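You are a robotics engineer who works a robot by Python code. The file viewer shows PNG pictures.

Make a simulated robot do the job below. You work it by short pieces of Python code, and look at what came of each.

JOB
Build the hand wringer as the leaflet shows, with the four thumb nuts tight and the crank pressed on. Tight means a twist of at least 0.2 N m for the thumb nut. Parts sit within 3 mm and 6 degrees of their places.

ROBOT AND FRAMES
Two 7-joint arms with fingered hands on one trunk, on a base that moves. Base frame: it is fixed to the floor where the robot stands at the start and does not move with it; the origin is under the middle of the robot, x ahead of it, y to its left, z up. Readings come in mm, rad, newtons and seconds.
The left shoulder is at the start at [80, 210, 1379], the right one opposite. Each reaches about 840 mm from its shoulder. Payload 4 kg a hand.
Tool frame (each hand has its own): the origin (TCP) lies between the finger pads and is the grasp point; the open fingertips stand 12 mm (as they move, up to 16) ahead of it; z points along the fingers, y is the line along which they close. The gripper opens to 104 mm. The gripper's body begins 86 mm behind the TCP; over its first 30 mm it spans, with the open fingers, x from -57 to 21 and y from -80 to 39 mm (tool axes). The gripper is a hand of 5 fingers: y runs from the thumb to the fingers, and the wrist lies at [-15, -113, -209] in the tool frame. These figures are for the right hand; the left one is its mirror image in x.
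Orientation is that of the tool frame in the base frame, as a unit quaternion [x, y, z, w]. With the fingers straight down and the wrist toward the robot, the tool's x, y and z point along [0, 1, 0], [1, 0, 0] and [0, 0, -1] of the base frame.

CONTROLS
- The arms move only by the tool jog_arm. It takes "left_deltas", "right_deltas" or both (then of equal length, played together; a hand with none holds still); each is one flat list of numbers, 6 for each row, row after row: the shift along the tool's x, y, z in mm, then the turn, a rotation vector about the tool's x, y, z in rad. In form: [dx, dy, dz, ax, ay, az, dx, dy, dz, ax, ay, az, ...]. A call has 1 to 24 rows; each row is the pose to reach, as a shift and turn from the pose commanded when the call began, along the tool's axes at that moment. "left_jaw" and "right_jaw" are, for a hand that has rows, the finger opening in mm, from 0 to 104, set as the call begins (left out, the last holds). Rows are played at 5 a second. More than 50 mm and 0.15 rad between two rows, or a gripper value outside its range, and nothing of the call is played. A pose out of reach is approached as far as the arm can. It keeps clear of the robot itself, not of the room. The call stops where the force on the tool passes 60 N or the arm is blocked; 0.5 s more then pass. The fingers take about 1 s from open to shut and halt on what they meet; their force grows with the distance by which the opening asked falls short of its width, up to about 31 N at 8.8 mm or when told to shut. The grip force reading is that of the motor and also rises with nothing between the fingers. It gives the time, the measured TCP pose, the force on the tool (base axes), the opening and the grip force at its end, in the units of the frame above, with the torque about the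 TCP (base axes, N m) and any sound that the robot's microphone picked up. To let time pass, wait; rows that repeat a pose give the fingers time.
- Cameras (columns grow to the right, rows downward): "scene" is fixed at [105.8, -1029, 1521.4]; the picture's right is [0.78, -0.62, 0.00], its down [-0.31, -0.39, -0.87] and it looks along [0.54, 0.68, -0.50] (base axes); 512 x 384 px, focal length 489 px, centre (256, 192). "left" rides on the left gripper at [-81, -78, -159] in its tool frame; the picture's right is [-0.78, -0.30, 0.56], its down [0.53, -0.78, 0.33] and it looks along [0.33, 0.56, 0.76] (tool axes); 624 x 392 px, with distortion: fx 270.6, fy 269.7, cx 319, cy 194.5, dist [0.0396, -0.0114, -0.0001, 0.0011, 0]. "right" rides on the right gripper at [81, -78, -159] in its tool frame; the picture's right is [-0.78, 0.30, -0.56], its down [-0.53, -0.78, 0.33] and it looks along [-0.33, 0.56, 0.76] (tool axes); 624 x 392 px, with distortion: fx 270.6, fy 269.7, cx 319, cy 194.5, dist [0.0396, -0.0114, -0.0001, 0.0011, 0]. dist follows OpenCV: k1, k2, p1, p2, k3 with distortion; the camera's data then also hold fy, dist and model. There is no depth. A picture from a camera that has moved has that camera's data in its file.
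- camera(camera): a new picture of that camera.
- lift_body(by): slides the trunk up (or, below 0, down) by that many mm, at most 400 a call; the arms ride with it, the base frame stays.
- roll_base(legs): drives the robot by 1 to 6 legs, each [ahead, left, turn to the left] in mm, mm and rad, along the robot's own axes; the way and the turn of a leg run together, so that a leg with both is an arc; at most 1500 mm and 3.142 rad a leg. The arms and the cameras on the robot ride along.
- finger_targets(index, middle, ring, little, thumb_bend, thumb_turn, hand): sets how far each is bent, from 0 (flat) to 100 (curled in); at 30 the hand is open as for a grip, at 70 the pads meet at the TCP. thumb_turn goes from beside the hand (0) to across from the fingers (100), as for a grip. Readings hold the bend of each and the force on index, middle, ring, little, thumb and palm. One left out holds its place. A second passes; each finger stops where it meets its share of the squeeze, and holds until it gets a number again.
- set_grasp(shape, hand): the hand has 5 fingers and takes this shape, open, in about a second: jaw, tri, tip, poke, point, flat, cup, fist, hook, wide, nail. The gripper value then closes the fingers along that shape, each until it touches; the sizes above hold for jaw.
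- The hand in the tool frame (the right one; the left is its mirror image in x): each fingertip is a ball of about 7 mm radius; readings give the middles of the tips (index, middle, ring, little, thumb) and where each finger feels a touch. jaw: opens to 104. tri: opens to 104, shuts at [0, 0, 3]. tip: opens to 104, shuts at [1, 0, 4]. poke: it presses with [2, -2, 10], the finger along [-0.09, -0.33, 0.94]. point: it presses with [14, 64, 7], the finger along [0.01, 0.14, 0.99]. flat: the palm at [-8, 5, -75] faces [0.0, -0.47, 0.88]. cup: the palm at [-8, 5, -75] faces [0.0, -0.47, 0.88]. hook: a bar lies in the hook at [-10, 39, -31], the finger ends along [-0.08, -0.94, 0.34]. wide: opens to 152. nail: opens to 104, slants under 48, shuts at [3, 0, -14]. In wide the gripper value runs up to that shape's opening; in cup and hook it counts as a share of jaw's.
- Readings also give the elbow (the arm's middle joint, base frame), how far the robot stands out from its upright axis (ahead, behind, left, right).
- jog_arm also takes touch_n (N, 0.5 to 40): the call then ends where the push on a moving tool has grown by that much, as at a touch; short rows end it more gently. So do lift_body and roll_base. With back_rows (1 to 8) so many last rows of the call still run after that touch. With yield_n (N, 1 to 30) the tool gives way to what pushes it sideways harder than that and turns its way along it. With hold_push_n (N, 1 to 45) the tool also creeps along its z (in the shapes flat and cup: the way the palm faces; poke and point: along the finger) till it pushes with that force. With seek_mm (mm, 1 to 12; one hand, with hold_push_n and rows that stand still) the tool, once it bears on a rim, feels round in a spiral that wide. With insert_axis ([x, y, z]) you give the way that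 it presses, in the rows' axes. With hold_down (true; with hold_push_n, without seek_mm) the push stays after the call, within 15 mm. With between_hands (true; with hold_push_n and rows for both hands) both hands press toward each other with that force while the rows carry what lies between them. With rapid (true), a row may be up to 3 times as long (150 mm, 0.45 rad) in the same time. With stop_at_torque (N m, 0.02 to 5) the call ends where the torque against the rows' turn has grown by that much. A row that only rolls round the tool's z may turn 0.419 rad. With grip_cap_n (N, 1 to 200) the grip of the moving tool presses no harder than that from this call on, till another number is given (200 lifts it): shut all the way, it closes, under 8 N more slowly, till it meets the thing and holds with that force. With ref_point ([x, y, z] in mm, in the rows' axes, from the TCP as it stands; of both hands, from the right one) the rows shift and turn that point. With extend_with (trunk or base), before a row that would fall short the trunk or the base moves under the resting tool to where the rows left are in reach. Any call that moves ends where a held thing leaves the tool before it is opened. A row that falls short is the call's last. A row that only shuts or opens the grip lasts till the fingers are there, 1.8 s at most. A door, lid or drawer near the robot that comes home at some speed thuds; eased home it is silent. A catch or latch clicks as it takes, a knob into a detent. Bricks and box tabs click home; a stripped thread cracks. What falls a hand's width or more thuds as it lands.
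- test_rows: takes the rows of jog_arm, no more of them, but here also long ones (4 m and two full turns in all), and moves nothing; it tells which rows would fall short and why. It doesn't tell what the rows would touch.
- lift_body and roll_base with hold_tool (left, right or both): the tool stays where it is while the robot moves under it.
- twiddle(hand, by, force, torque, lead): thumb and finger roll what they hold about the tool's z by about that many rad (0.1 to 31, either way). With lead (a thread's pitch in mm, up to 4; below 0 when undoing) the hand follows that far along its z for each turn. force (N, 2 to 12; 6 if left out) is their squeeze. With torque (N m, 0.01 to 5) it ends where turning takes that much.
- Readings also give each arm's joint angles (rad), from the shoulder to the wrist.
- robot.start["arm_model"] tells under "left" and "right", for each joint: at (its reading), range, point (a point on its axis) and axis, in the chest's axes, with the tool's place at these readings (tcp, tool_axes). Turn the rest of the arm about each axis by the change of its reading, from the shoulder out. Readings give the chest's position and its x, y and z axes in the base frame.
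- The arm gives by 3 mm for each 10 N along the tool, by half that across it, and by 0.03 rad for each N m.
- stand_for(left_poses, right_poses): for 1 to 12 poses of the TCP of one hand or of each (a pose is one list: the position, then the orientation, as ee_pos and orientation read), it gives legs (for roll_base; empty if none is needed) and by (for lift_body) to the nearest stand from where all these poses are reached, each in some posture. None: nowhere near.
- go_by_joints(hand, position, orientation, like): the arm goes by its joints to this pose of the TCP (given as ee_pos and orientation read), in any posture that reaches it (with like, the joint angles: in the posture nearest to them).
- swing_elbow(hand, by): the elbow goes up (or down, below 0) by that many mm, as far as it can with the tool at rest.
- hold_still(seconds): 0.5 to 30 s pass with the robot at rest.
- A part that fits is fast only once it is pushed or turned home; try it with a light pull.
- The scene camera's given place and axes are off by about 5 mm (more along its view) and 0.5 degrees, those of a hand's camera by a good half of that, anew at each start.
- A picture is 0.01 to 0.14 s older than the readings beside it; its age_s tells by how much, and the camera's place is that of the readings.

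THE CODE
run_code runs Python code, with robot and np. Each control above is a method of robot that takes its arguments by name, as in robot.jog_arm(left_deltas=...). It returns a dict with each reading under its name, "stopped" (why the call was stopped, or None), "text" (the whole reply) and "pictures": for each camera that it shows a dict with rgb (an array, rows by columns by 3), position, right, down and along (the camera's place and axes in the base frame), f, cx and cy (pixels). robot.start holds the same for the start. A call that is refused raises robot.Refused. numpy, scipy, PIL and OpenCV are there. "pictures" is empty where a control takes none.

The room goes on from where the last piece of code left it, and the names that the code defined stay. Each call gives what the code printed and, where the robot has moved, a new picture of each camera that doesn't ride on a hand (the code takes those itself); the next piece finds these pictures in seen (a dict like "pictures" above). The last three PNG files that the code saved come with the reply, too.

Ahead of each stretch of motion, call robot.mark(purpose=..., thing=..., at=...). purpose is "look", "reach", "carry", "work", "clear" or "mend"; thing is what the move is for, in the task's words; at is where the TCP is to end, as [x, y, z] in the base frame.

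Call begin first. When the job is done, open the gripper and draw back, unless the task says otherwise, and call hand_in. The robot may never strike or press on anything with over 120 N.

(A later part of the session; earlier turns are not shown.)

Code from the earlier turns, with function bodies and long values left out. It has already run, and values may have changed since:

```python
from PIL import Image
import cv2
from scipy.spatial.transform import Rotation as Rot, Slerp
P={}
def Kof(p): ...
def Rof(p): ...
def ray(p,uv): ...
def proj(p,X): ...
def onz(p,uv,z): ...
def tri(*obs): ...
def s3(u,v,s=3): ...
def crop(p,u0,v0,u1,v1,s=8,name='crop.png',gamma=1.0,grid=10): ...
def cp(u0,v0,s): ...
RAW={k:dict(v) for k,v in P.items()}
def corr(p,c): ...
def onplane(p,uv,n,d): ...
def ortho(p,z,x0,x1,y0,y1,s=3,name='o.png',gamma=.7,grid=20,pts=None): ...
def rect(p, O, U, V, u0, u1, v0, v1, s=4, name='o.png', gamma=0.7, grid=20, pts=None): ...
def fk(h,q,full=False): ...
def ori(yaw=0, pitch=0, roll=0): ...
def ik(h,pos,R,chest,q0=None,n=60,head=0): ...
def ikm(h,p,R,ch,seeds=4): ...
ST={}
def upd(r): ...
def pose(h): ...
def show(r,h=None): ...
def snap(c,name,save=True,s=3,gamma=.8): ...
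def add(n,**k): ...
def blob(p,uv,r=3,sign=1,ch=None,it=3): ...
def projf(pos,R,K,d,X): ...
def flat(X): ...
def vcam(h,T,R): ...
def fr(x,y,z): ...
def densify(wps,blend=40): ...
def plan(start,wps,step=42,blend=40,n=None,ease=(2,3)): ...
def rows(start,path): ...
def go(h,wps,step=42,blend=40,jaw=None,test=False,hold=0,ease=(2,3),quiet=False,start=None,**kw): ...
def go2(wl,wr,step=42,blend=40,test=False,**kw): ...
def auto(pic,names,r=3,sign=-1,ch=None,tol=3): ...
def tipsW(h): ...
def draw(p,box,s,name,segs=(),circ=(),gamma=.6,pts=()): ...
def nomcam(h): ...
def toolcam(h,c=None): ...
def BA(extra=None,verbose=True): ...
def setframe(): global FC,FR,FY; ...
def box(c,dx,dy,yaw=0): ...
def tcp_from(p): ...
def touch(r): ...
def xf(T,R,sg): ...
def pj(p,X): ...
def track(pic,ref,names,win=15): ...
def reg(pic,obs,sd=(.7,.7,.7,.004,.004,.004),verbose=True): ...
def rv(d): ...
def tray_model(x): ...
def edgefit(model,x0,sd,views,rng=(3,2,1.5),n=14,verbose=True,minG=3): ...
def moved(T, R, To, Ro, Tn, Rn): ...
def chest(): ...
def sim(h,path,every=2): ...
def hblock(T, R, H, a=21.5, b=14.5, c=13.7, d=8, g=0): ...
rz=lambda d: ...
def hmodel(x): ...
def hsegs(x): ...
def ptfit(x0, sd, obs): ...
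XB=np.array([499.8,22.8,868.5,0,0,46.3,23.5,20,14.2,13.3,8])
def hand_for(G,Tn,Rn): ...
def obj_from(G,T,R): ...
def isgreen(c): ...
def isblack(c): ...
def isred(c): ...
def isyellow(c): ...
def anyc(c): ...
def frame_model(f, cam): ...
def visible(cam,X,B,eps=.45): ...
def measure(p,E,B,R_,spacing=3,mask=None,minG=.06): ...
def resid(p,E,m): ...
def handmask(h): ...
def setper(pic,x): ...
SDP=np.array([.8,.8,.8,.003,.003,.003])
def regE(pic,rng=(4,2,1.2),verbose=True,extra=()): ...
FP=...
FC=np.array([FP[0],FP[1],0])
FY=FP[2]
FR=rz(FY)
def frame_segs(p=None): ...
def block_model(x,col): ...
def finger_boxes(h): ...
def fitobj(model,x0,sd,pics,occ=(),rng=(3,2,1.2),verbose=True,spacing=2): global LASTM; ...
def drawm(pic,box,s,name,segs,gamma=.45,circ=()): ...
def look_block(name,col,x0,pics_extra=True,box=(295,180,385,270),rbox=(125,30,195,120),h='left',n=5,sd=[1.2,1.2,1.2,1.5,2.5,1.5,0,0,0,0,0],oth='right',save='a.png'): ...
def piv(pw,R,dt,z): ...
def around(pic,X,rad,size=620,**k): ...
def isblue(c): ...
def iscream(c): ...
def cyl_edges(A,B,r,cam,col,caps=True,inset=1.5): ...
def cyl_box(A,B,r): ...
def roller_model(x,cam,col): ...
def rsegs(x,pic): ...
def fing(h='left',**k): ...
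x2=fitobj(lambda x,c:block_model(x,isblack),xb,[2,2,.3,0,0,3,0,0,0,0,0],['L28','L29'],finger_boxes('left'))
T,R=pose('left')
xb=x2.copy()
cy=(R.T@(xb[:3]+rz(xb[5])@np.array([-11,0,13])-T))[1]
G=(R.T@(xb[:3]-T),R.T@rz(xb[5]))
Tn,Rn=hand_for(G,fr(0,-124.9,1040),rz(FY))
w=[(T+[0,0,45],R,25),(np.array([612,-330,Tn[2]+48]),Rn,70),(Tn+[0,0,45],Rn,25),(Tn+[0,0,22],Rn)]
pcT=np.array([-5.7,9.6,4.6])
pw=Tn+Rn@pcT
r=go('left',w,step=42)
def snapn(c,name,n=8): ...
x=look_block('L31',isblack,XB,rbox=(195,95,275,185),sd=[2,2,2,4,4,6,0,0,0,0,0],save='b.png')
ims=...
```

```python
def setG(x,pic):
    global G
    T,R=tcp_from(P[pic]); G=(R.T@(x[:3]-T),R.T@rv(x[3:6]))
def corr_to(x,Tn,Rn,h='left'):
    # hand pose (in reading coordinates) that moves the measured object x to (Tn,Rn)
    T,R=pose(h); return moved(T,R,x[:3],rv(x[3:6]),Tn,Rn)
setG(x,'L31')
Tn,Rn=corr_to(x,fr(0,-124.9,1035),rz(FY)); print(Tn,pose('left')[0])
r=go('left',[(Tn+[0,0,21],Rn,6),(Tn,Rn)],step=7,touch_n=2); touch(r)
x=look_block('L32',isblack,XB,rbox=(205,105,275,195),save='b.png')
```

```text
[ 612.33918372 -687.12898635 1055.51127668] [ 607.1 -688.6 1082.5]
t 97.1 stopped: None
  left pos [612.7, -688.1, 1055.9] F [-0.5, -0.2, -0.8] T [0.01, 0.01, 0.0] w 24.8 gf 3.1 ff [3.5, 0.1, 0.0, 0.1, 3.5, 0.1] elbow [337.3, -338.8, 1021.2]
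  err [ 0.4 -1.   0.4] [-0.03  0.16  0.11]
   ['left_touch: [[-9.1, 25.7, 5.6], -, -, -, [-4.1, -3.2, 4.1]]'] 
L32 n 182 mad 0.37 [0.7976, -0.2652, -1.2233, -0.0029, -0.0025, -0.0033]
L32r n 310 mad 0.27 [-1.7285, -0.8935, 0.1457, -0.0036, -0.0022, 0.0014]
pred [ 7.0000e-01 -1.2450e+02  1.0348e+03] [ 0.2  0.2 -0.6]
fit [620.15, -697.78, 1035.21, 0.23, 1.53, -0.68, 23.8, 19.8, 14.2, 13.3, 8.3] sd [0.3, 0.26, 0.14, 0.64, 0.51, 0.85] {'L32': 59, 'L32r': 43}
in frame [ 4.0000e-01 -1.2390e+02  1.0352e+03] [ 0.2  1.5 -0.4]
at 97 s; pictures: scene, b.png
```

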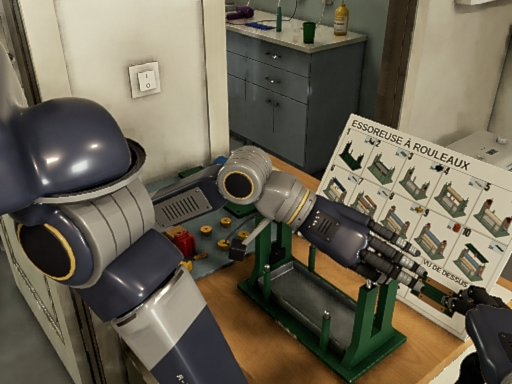

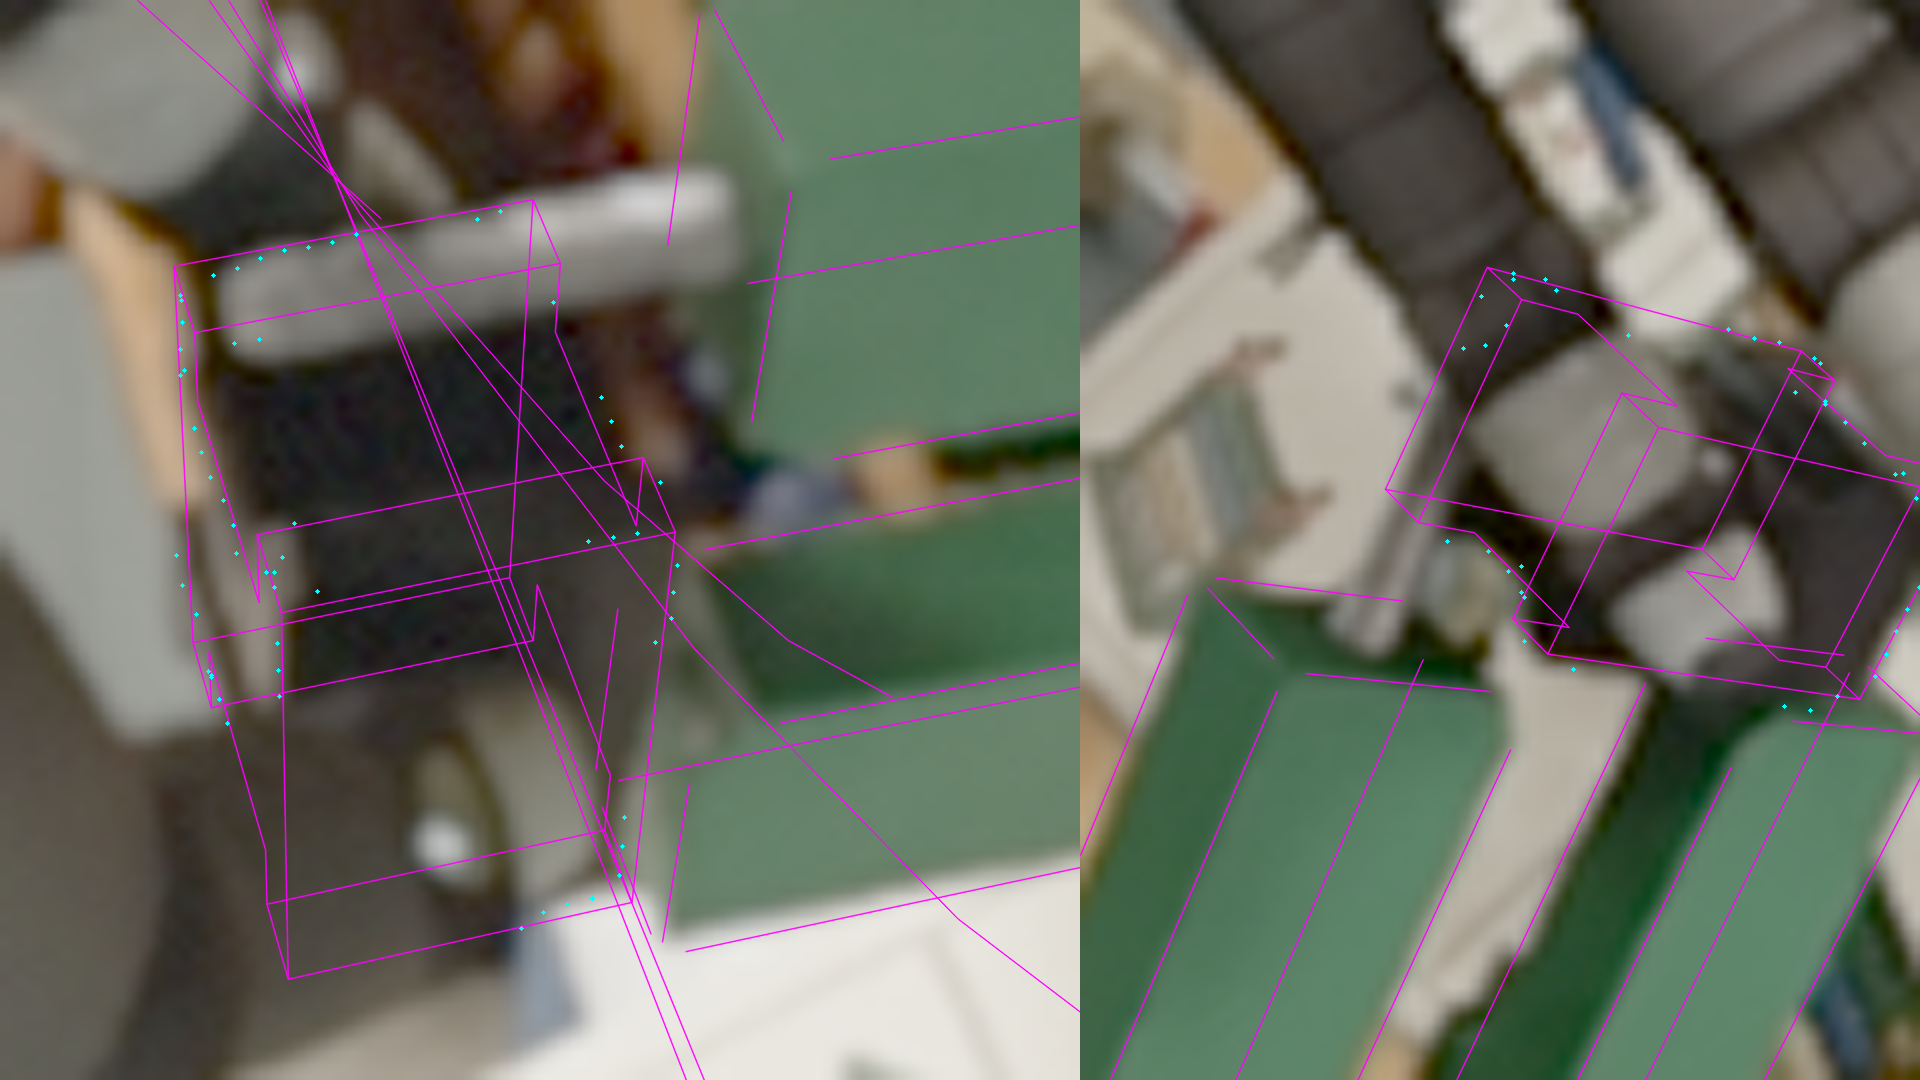

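```python
setG(x,'L32'); xs=x.copy(); xs[3:6]=[0,.7,FY]
Tn,Rn=corr_to(xs,fr(0,-124.7,1008),rz(FY))
robot.mark(purpose='carry',thing='black bearing block',at=(Tn+[0,0,-70]).round().tolist())
r=go('left',[(Tn+[0,0,23],Rn,2),(Tn,Rn)],step=3.5,touch_n=2,ease=(0,0)); touch(r)
x=look_block('L33',isblack,XB,rbox=(205,125,275,215),save='b.png')
```

```text
t 99.2 stopped: stopped in row 8 (left hand): the force on the tool changed by as much as was asked; the commanded pose now lies on the row's line, as far along as the tool got
  left pos [611.9, -688.1, 1035.5] F [0.2, -0.6, 0.1] T [0.01, -0.02, -0.01] w 23.9 gf 3.7 ff [4.4, 0.1, 0.1, 0.0, 3.3, 0.1] elbow [331.9, -328.6, 1012.4]
  err [-0.2  0.8  6.9] [-0.25  0.2  -0.08]
   ['left_touch: [[-9.8, 24.7, 5.5], -, -, -, [-4.0, -2.3, 3.2]]'] 
L33 n 157 mad 0.31 [0.2796, -0.6742, -1.7265, -0.002, 0.0011, -0.0073]
noise 3.31
L33r n 271 mad 0.28 [-2.0655, -0.3051, 0.1899, -0.0049, -0.003, 0.0017]
pred [-1.0000e+00 -1.2420e+02  1.0146e+03] [-0.1  0.9 -0.8]
fit [617.93, -694.56, 1013.77, 4.22, 6.38, 9.04, 23.8, 19.8, 14.2, 13.3, 8.3] sd [0.43, 0.31, 0.22, 0.85, 0.83, 0.58] {'L33': 52, 'L33r': 26}
in frame [  -1.9 -120.7 1013.8] [4.2 6.4 9.3]
code20:22: RuntimeWarning: invalid value encountered in cast
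  cv2.polylines(a,[(f(pts_)*16).astype(np.int32)],False,(255,0,255),1,cv2.LINE_AA,4)
at 99 s; pictures: scene, b.png
```

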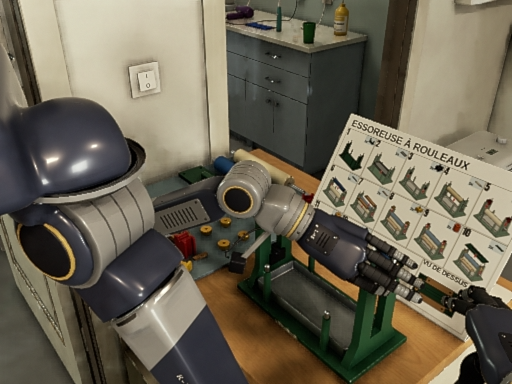

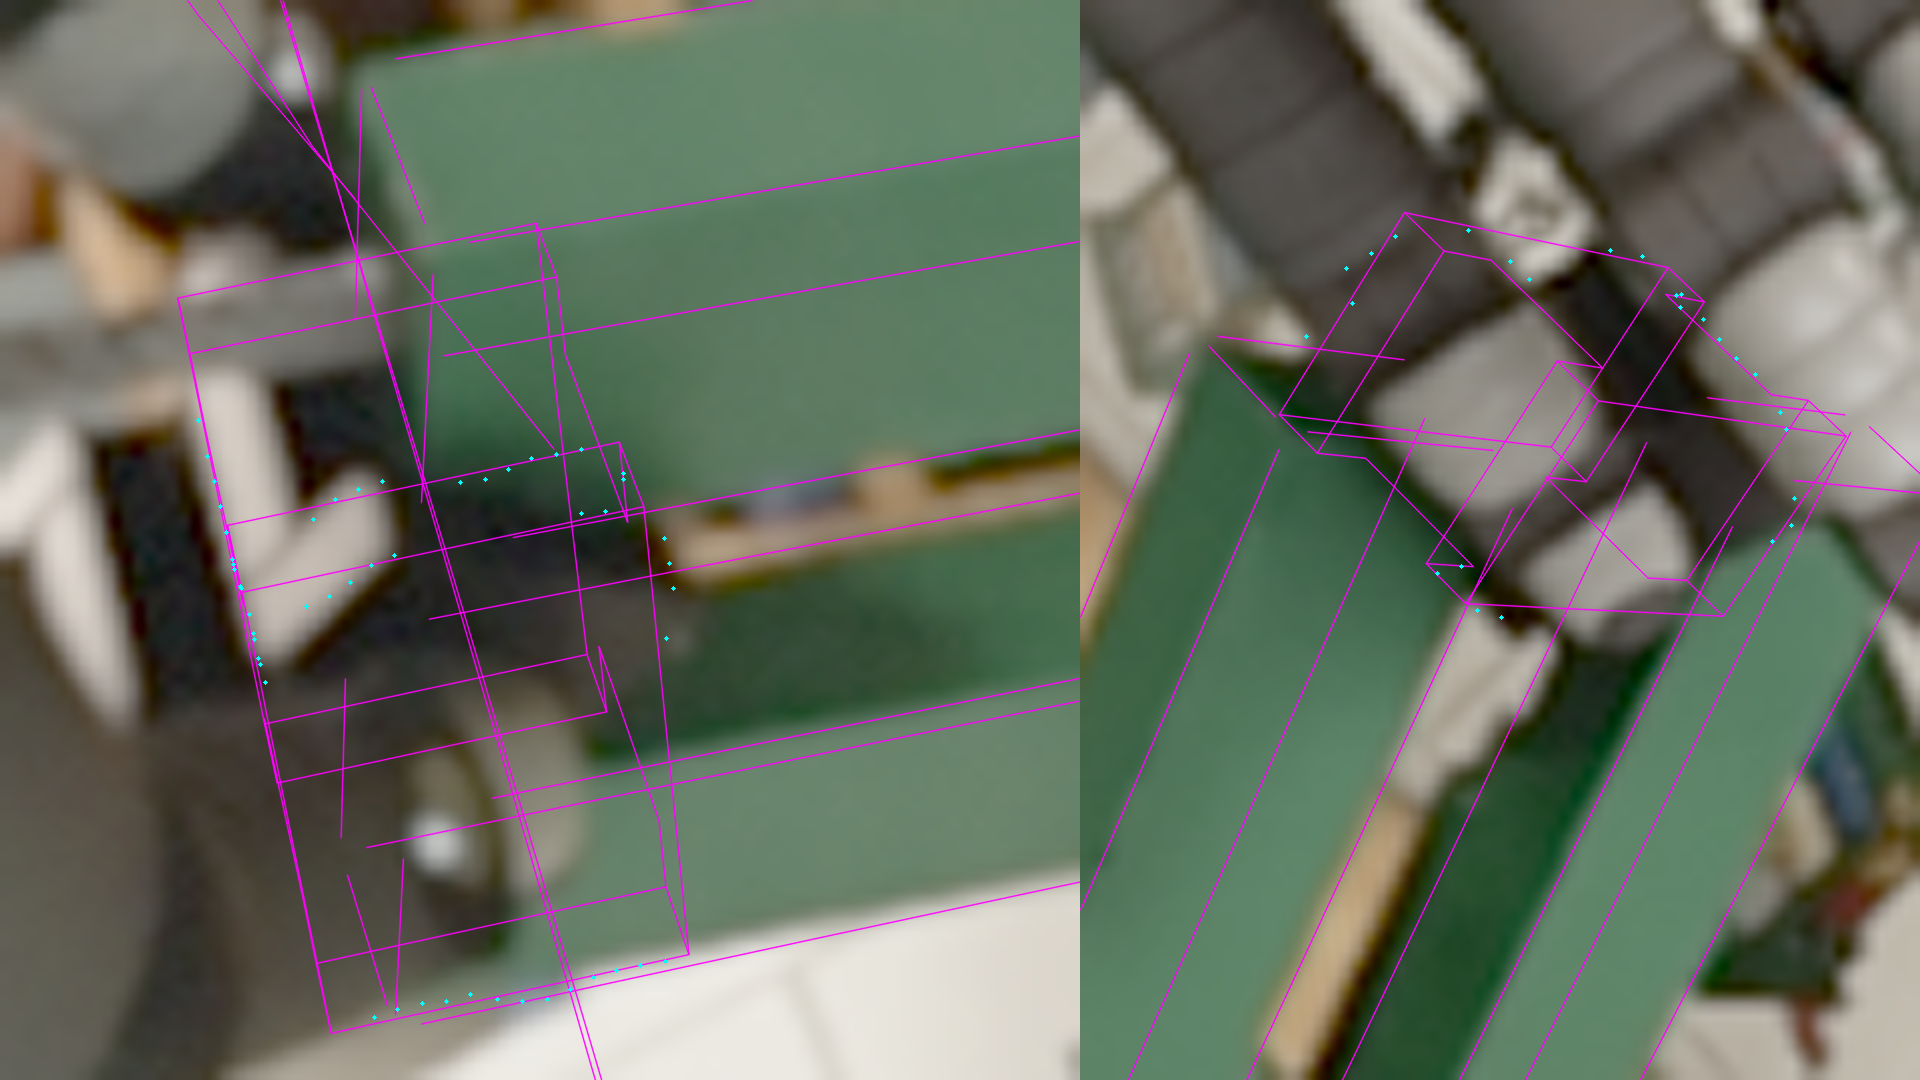

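```python
snapn('scene','S4',8)
a=draw(P['L33'],(280,170,390,280),9,None,gamma=.4); b=draw(P['L33r'],(195,110,305,220),9,None,gamma=.45)
Image.fromarray(np.hstack([a,b])).save('a.png')
Image.fromarray(around('S4',fr(0,-124.9,1030),70,size=900,gamma=.5)).save('b.png')
```

```text
S4 cp(337,234,10.465)
at 99 s; pictures: a.png, b.png
```

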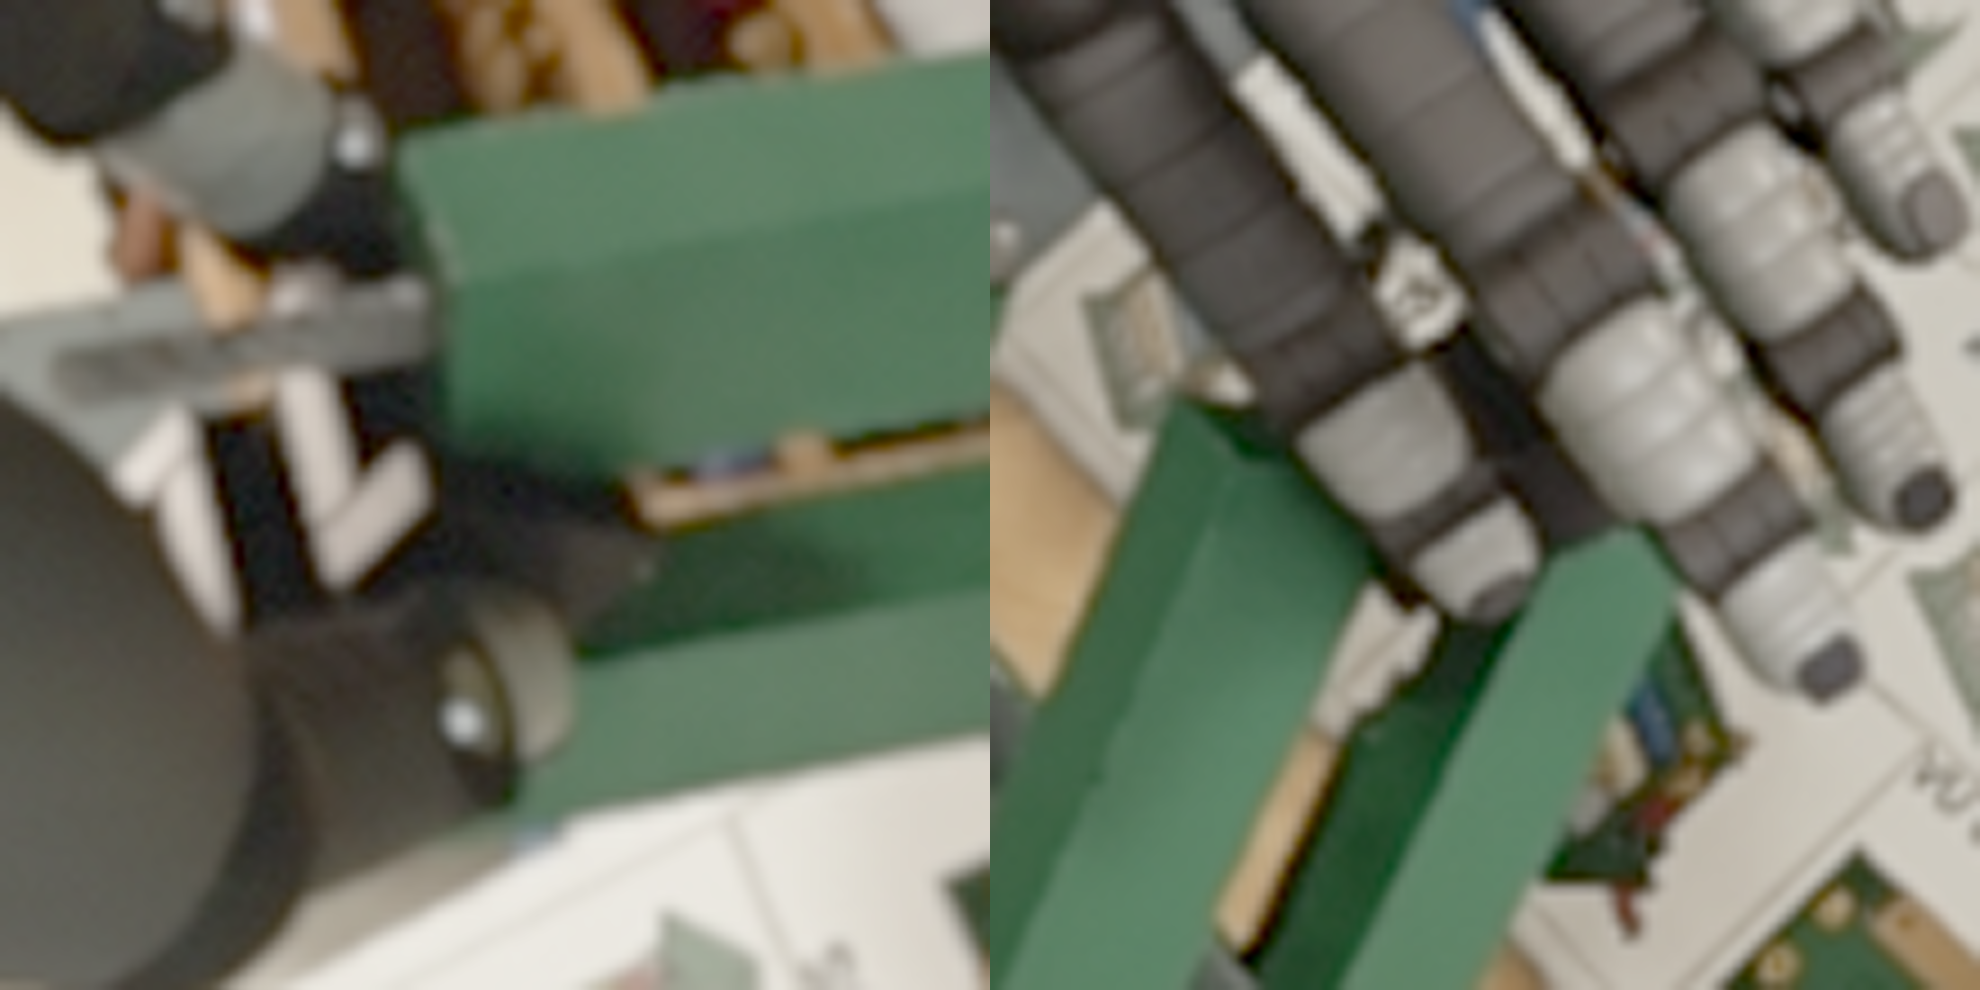

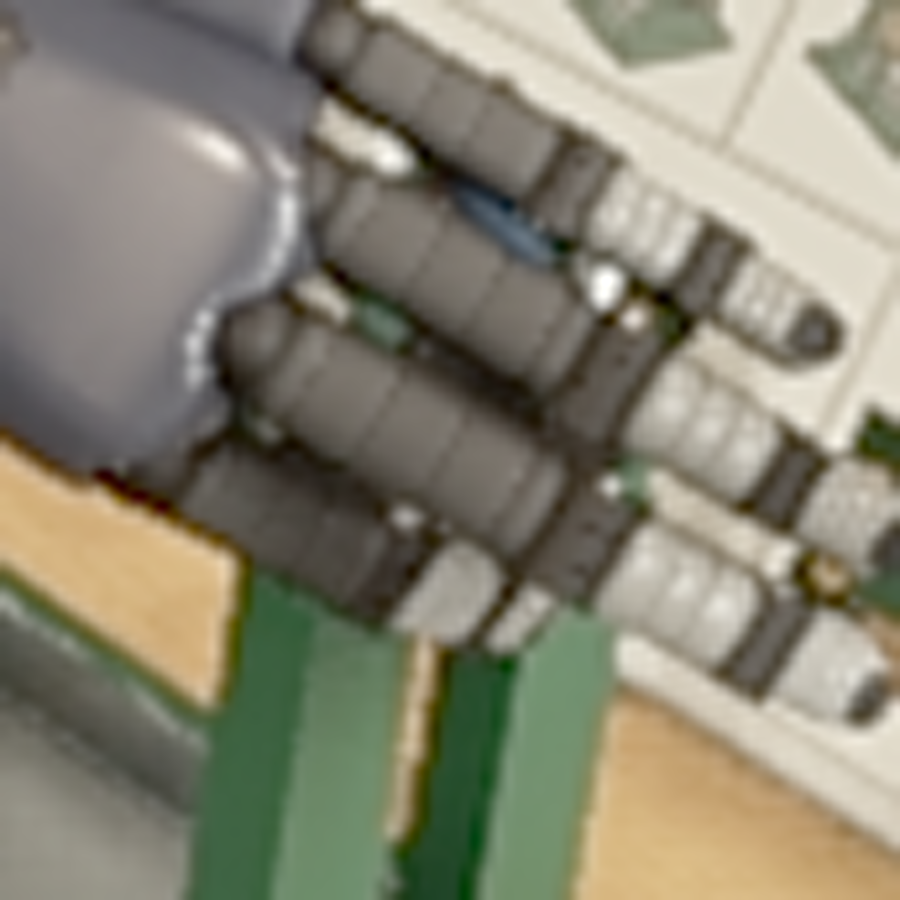

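```python
T,R=tcp_from(P['L33']); To,Ro=obj_from(G,T,R)
ft=np.array(ST['left_fingertips']); pc=T+R@((ft[0]+ft[4])/2); print('pinch',(FR.T@(pc-FC)).round(1),'in block',(Ro.T@(pc-To)).round(1))
ims=[]
for th in(20,30,40):
    D=rv(FR[:,1]*-th); xx=np.r_[pc+D@(To-pc),np.degrees(Rot.from_matrix(D@Ro).as_rotvec()),XB[6:11]]
    sg=hblock(xx[:3],rv(xx[3:6]),*XB[6:11],g=6.5)
    ims.append(np.vstack([draw(P['L33'],(285,185,375,275),7,None,gamma=.4,segs=sg),draw(P['L33r'],(205,120,295,210),7,None,gamma=.45,segs=sg)]))
Image.fromarray(np.hstack(ims)).save('a.png')
```

```text
pinch [ -10.7 -125.1 1027.8] in block [-9.9 -1.  13. ]
at 99 s; pictures: a.png
```

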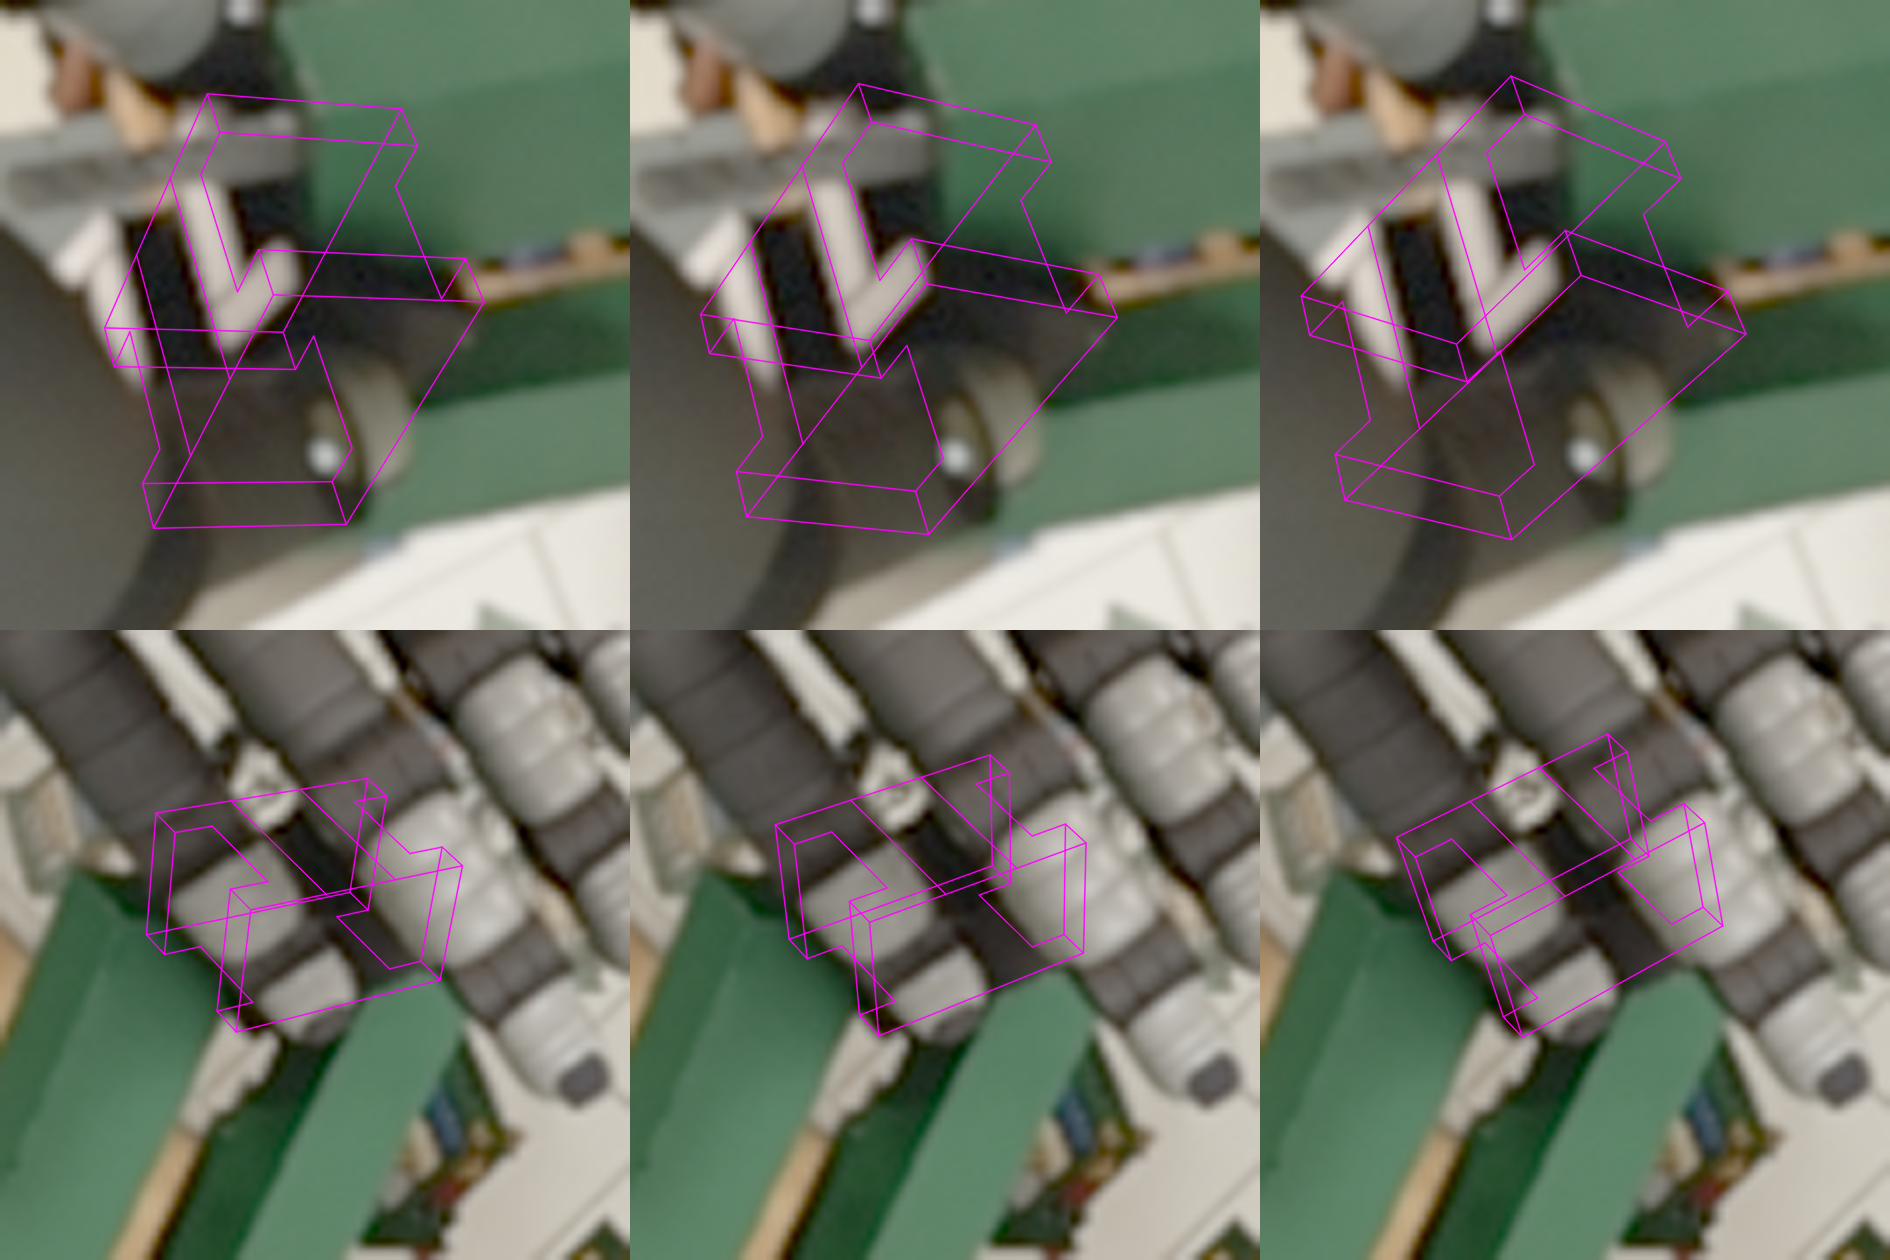

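```python
th=31.5; D=rv(FR[:,1]*-th); xx=np.r_[pc+D@(To-pc),np.degrees(Rot.from_matrix(D@Ro).as_rotvec()),XB[6:11]]; setG(xx,'L33')
T,R=pose('left'); pcT=(ft[0]+ft[4])/2; pw=T+R@pcT
w=[piv(pw,R,-3,pw[2]+7)+(3,),piv(pw,R,-16,pw[2]+15)+(3,),piv(pw,R,-th,pw[2]+21)]
robot.mark(purpose='mend',thing='black bearing block',at=w[-1][0].round().tolist())
go('left',w,step=8,test=True)
r=go('left',w,step=8,grip_cap_n=24); touch(r); print(r['left_bend'],r['left_fingertips'])
x=look_block('L34',isblack,XB,rbox=(205,105,275,195),sd=[2,2,2,3,6,3,0,0,0,0,0],save='b.png')
```

```text
17 rows; every row is in reach
left fingertips at the last pose, as now bent (base frame): [[606.0, -718.0, 1049.0], [616.0, -772.0, 1073.0], [632.0, -767.0, 1085.0], [644.0, -753.0, 1106.0], [615.0, -681.0, 1050.0]]
t 103.1 stopped: None
  left pos [615.4, -686.8, 1054.9] F [-0.5, 0.0, 0.0] T [0.03, -0.01, -0.03] w 24.8 gf 3.2 ff [3.7, 0.1, 0.0, 0.0, 3.7, 0.0] elbow [383.0, -374.3, 1074.2]
  err [0.2 1.3 0.2] [ 0.15  0.01 -0.22]
   ['left_touch: [[-9.6, 24.5, 6.0], -, -, -, [-3.9, -1.0, 3.6]]'] 
[50.0, 15.0, 15.0, 15.0, 69.0, 99.0] [[-9.2, 30.0, 7.0], [11.3, 85.1, -2.9], [29.5, 79.7, -9.2], [47.8, 68.6, -27.3], [-3.4, -7.6, 4.1]]
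noise 4.95
L34 n 150 mad 0.2 [0.7964, -0.2793, -5.3645, -0.0161, 0.0027, -0.013]
noise 3.82
L34r n 309 mad 0.29 [-1.6102, -1.0766, 0.1166, -0.0026, -0.0018, 0.0016]
pred [  -1.9 -121.8 1040. ] [-0.1  0.5 -1.8]
fit [618.61, -699.67, 1037.82, -1.35, 1.51, -4.93, 23.8, 19.8, 14.2, 13.3, 8.3] sd [0.34, 0.36, 0.29, 0.95, 0.93, 0.57] {'L34': 58, 'L34r': 39}
in frame [  -1.2 -125.8 1037.8] [-1.3  1.5 -4.6]
at 103 s; pictures: scene, b.png
```

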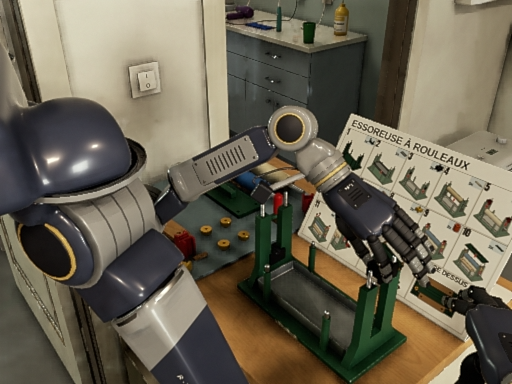

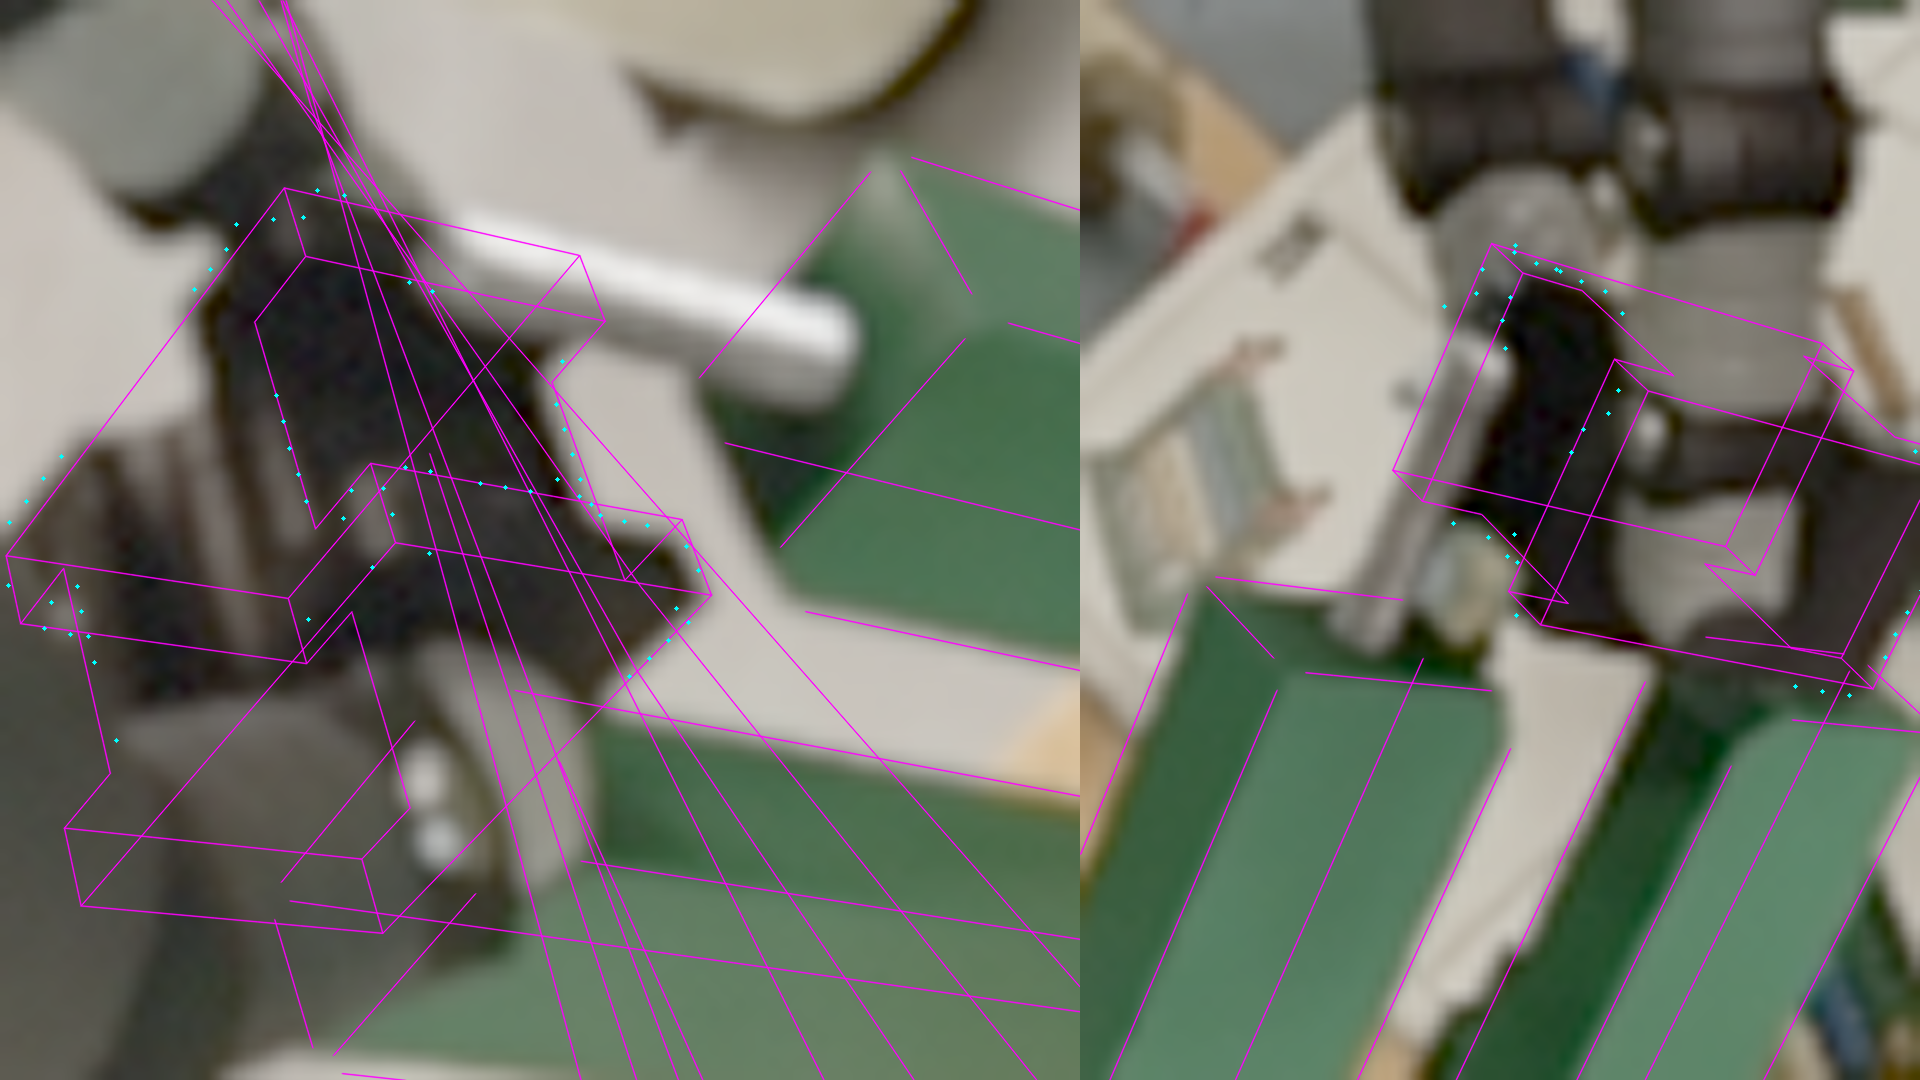

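```python
r=fing(index=70,thumb_bend=76)
print(SDP,FP)
snapn('left','L35',6); snapn('right','L35r',6)
draw(P['L35'],(250,120,530,330),6,'a.png',gamma=.5,segs=[s for s in frame_segs() if np.mean(np.array(s)[:,1])<-620]);
```

```text
t 103.9 None bend [48.0, 15.0, 15.0, 15.0, 72.0, 99.0] ff [8.0, 0.0, 0.0, 0.0, 8.0, 0.1] w 23.4 F [-0.31, 0.26, -0.23] 
  tips [[-6.8, 32.8, 8.1], [11.3, 85.1, -2.9], [29.5, 79.7, -9.2], [47.8, 68.6, -27.3], [-3.2, -5.1, 2.0]] [[-7.9, 27.9, 5.6], None, None, None, [-4.0, 0.7, 2.9]]
[0.8   0.8   0.8   0.003 0.003 0.003] [ 6.20453510e+02 -5.73919666e+02 -3.11523362e-01  1.02823406e+03
  1.37689951e+01  4.06290779e+01  7.78716262e+00  1.24864999e+02
  9.14595652e+02  5.77657258e+01  7.48675406e+01  7.04256059e+00
  2.84890345e+01  2.99953869e+00]
noise 4.05
at 104 s; pictures: scene, a.png
```

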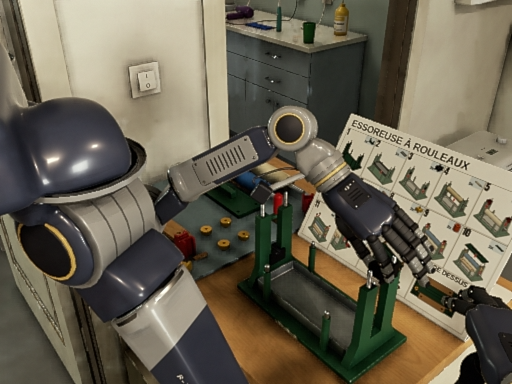

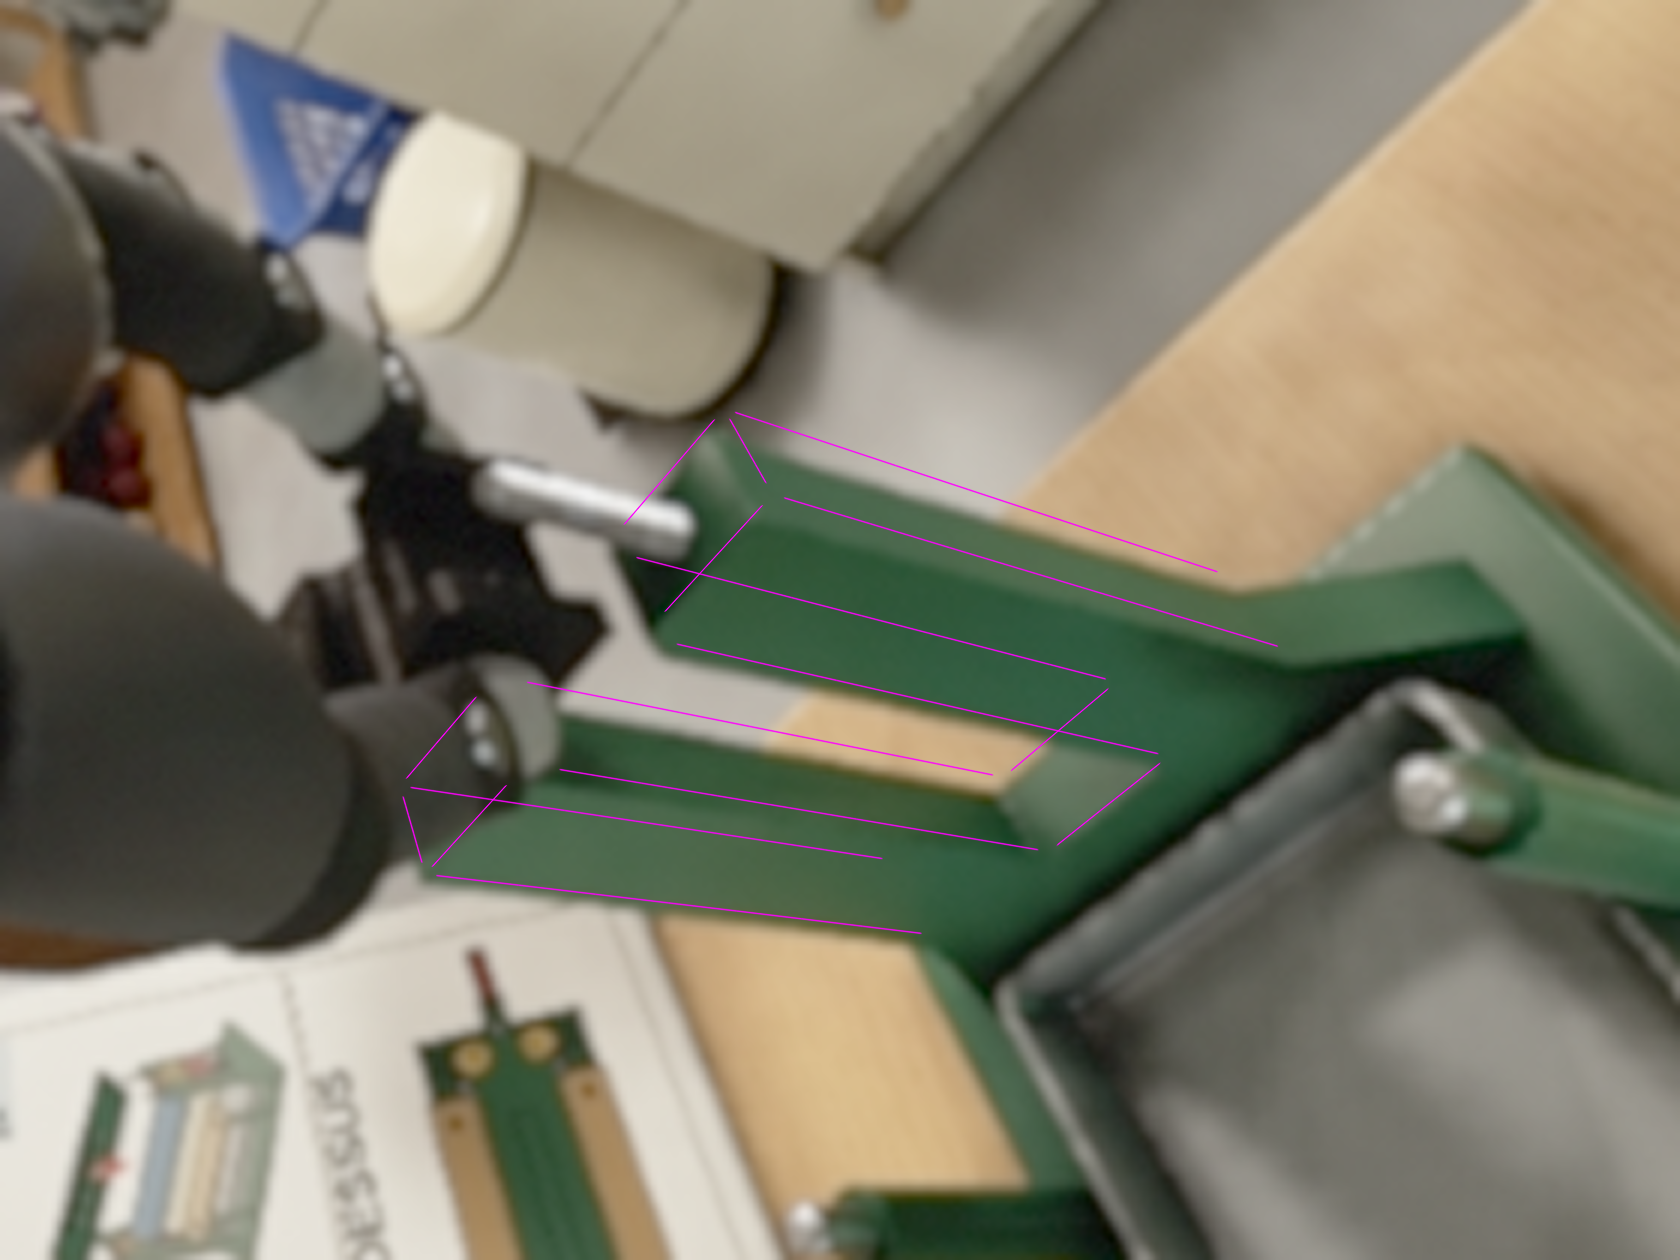

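```python
SDP0=SDP.copy(); SDP=np.array([2,2,2,.008,.008,.008])
def fsegs(t): return [s for s in frame_segs() if (np.mean(np.array(s)[:,1])-FC[1])*t>46]
regE('L35',rng=(7,4,2,1.2),extra=finger_boxes('left')); regE('L35r',extra=finger_boxes('left'))
T,R=tcp_from(P['L35']); T0,R0=pose('left'); print('true-read',(T-T0).round(1),np.degrees(Rot.from_matrix(R@R0.T).as_rotvec()).round(2))
x0=x.copy(); x0[1]-=2
x=fitobj(lambda x,c:block_model(x,isblack),x0,[2,3,2,4,4,4,0,0,0,0,0],['L35','L35r'],finger_boxes('left'),rng=(4,3,2,1.2)); print('in frame',(FR.T@(x[:3]-FC)).round(1),(x[3:6]-[0,0,FY]).round(1))
ims=[drawm('L35',(285,175,395,275),9,None,fsegs(-1)+hsegs(x),gamma=.38),drawm('L35r',(205,105,305,205),9,None,fsegs(-1)+hsegs(x))]
Image.fromarray(np.hstack(ims)).save('b.png')
draw(P['L35'],(250,120,620,390),5,'a.png',gamma=.5,segs=fsegs(-1));
```

```text
L35 n 151 mad 0.19 [1.4495, 0.0482, -5.1618, -0.0157, 0.0035, -0.0135]
L35r n 308 mad 0.27 [-1.5714, -1.3385, 0.0524, -0.0023, -0.0017, 0.0018]
true-read [-1.9  2.2  2.7] [-0.19 -0.39 -1.16]
fit [616.86, -701.54, 1037.97, 0.61, 4.74, -5.84, 23.8, 19.8, 14.2, 13.3, 8.3] sd [0.34, 0.35, 0.24, 0.89, 0.74, 0.67] {'L35': 60, 'L35r': 40}
in frame [  -2.9 -127.6 1038. ] [ 0.6  4.7 -5.5]
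at 104 s; pictures: b.png, a.png
```

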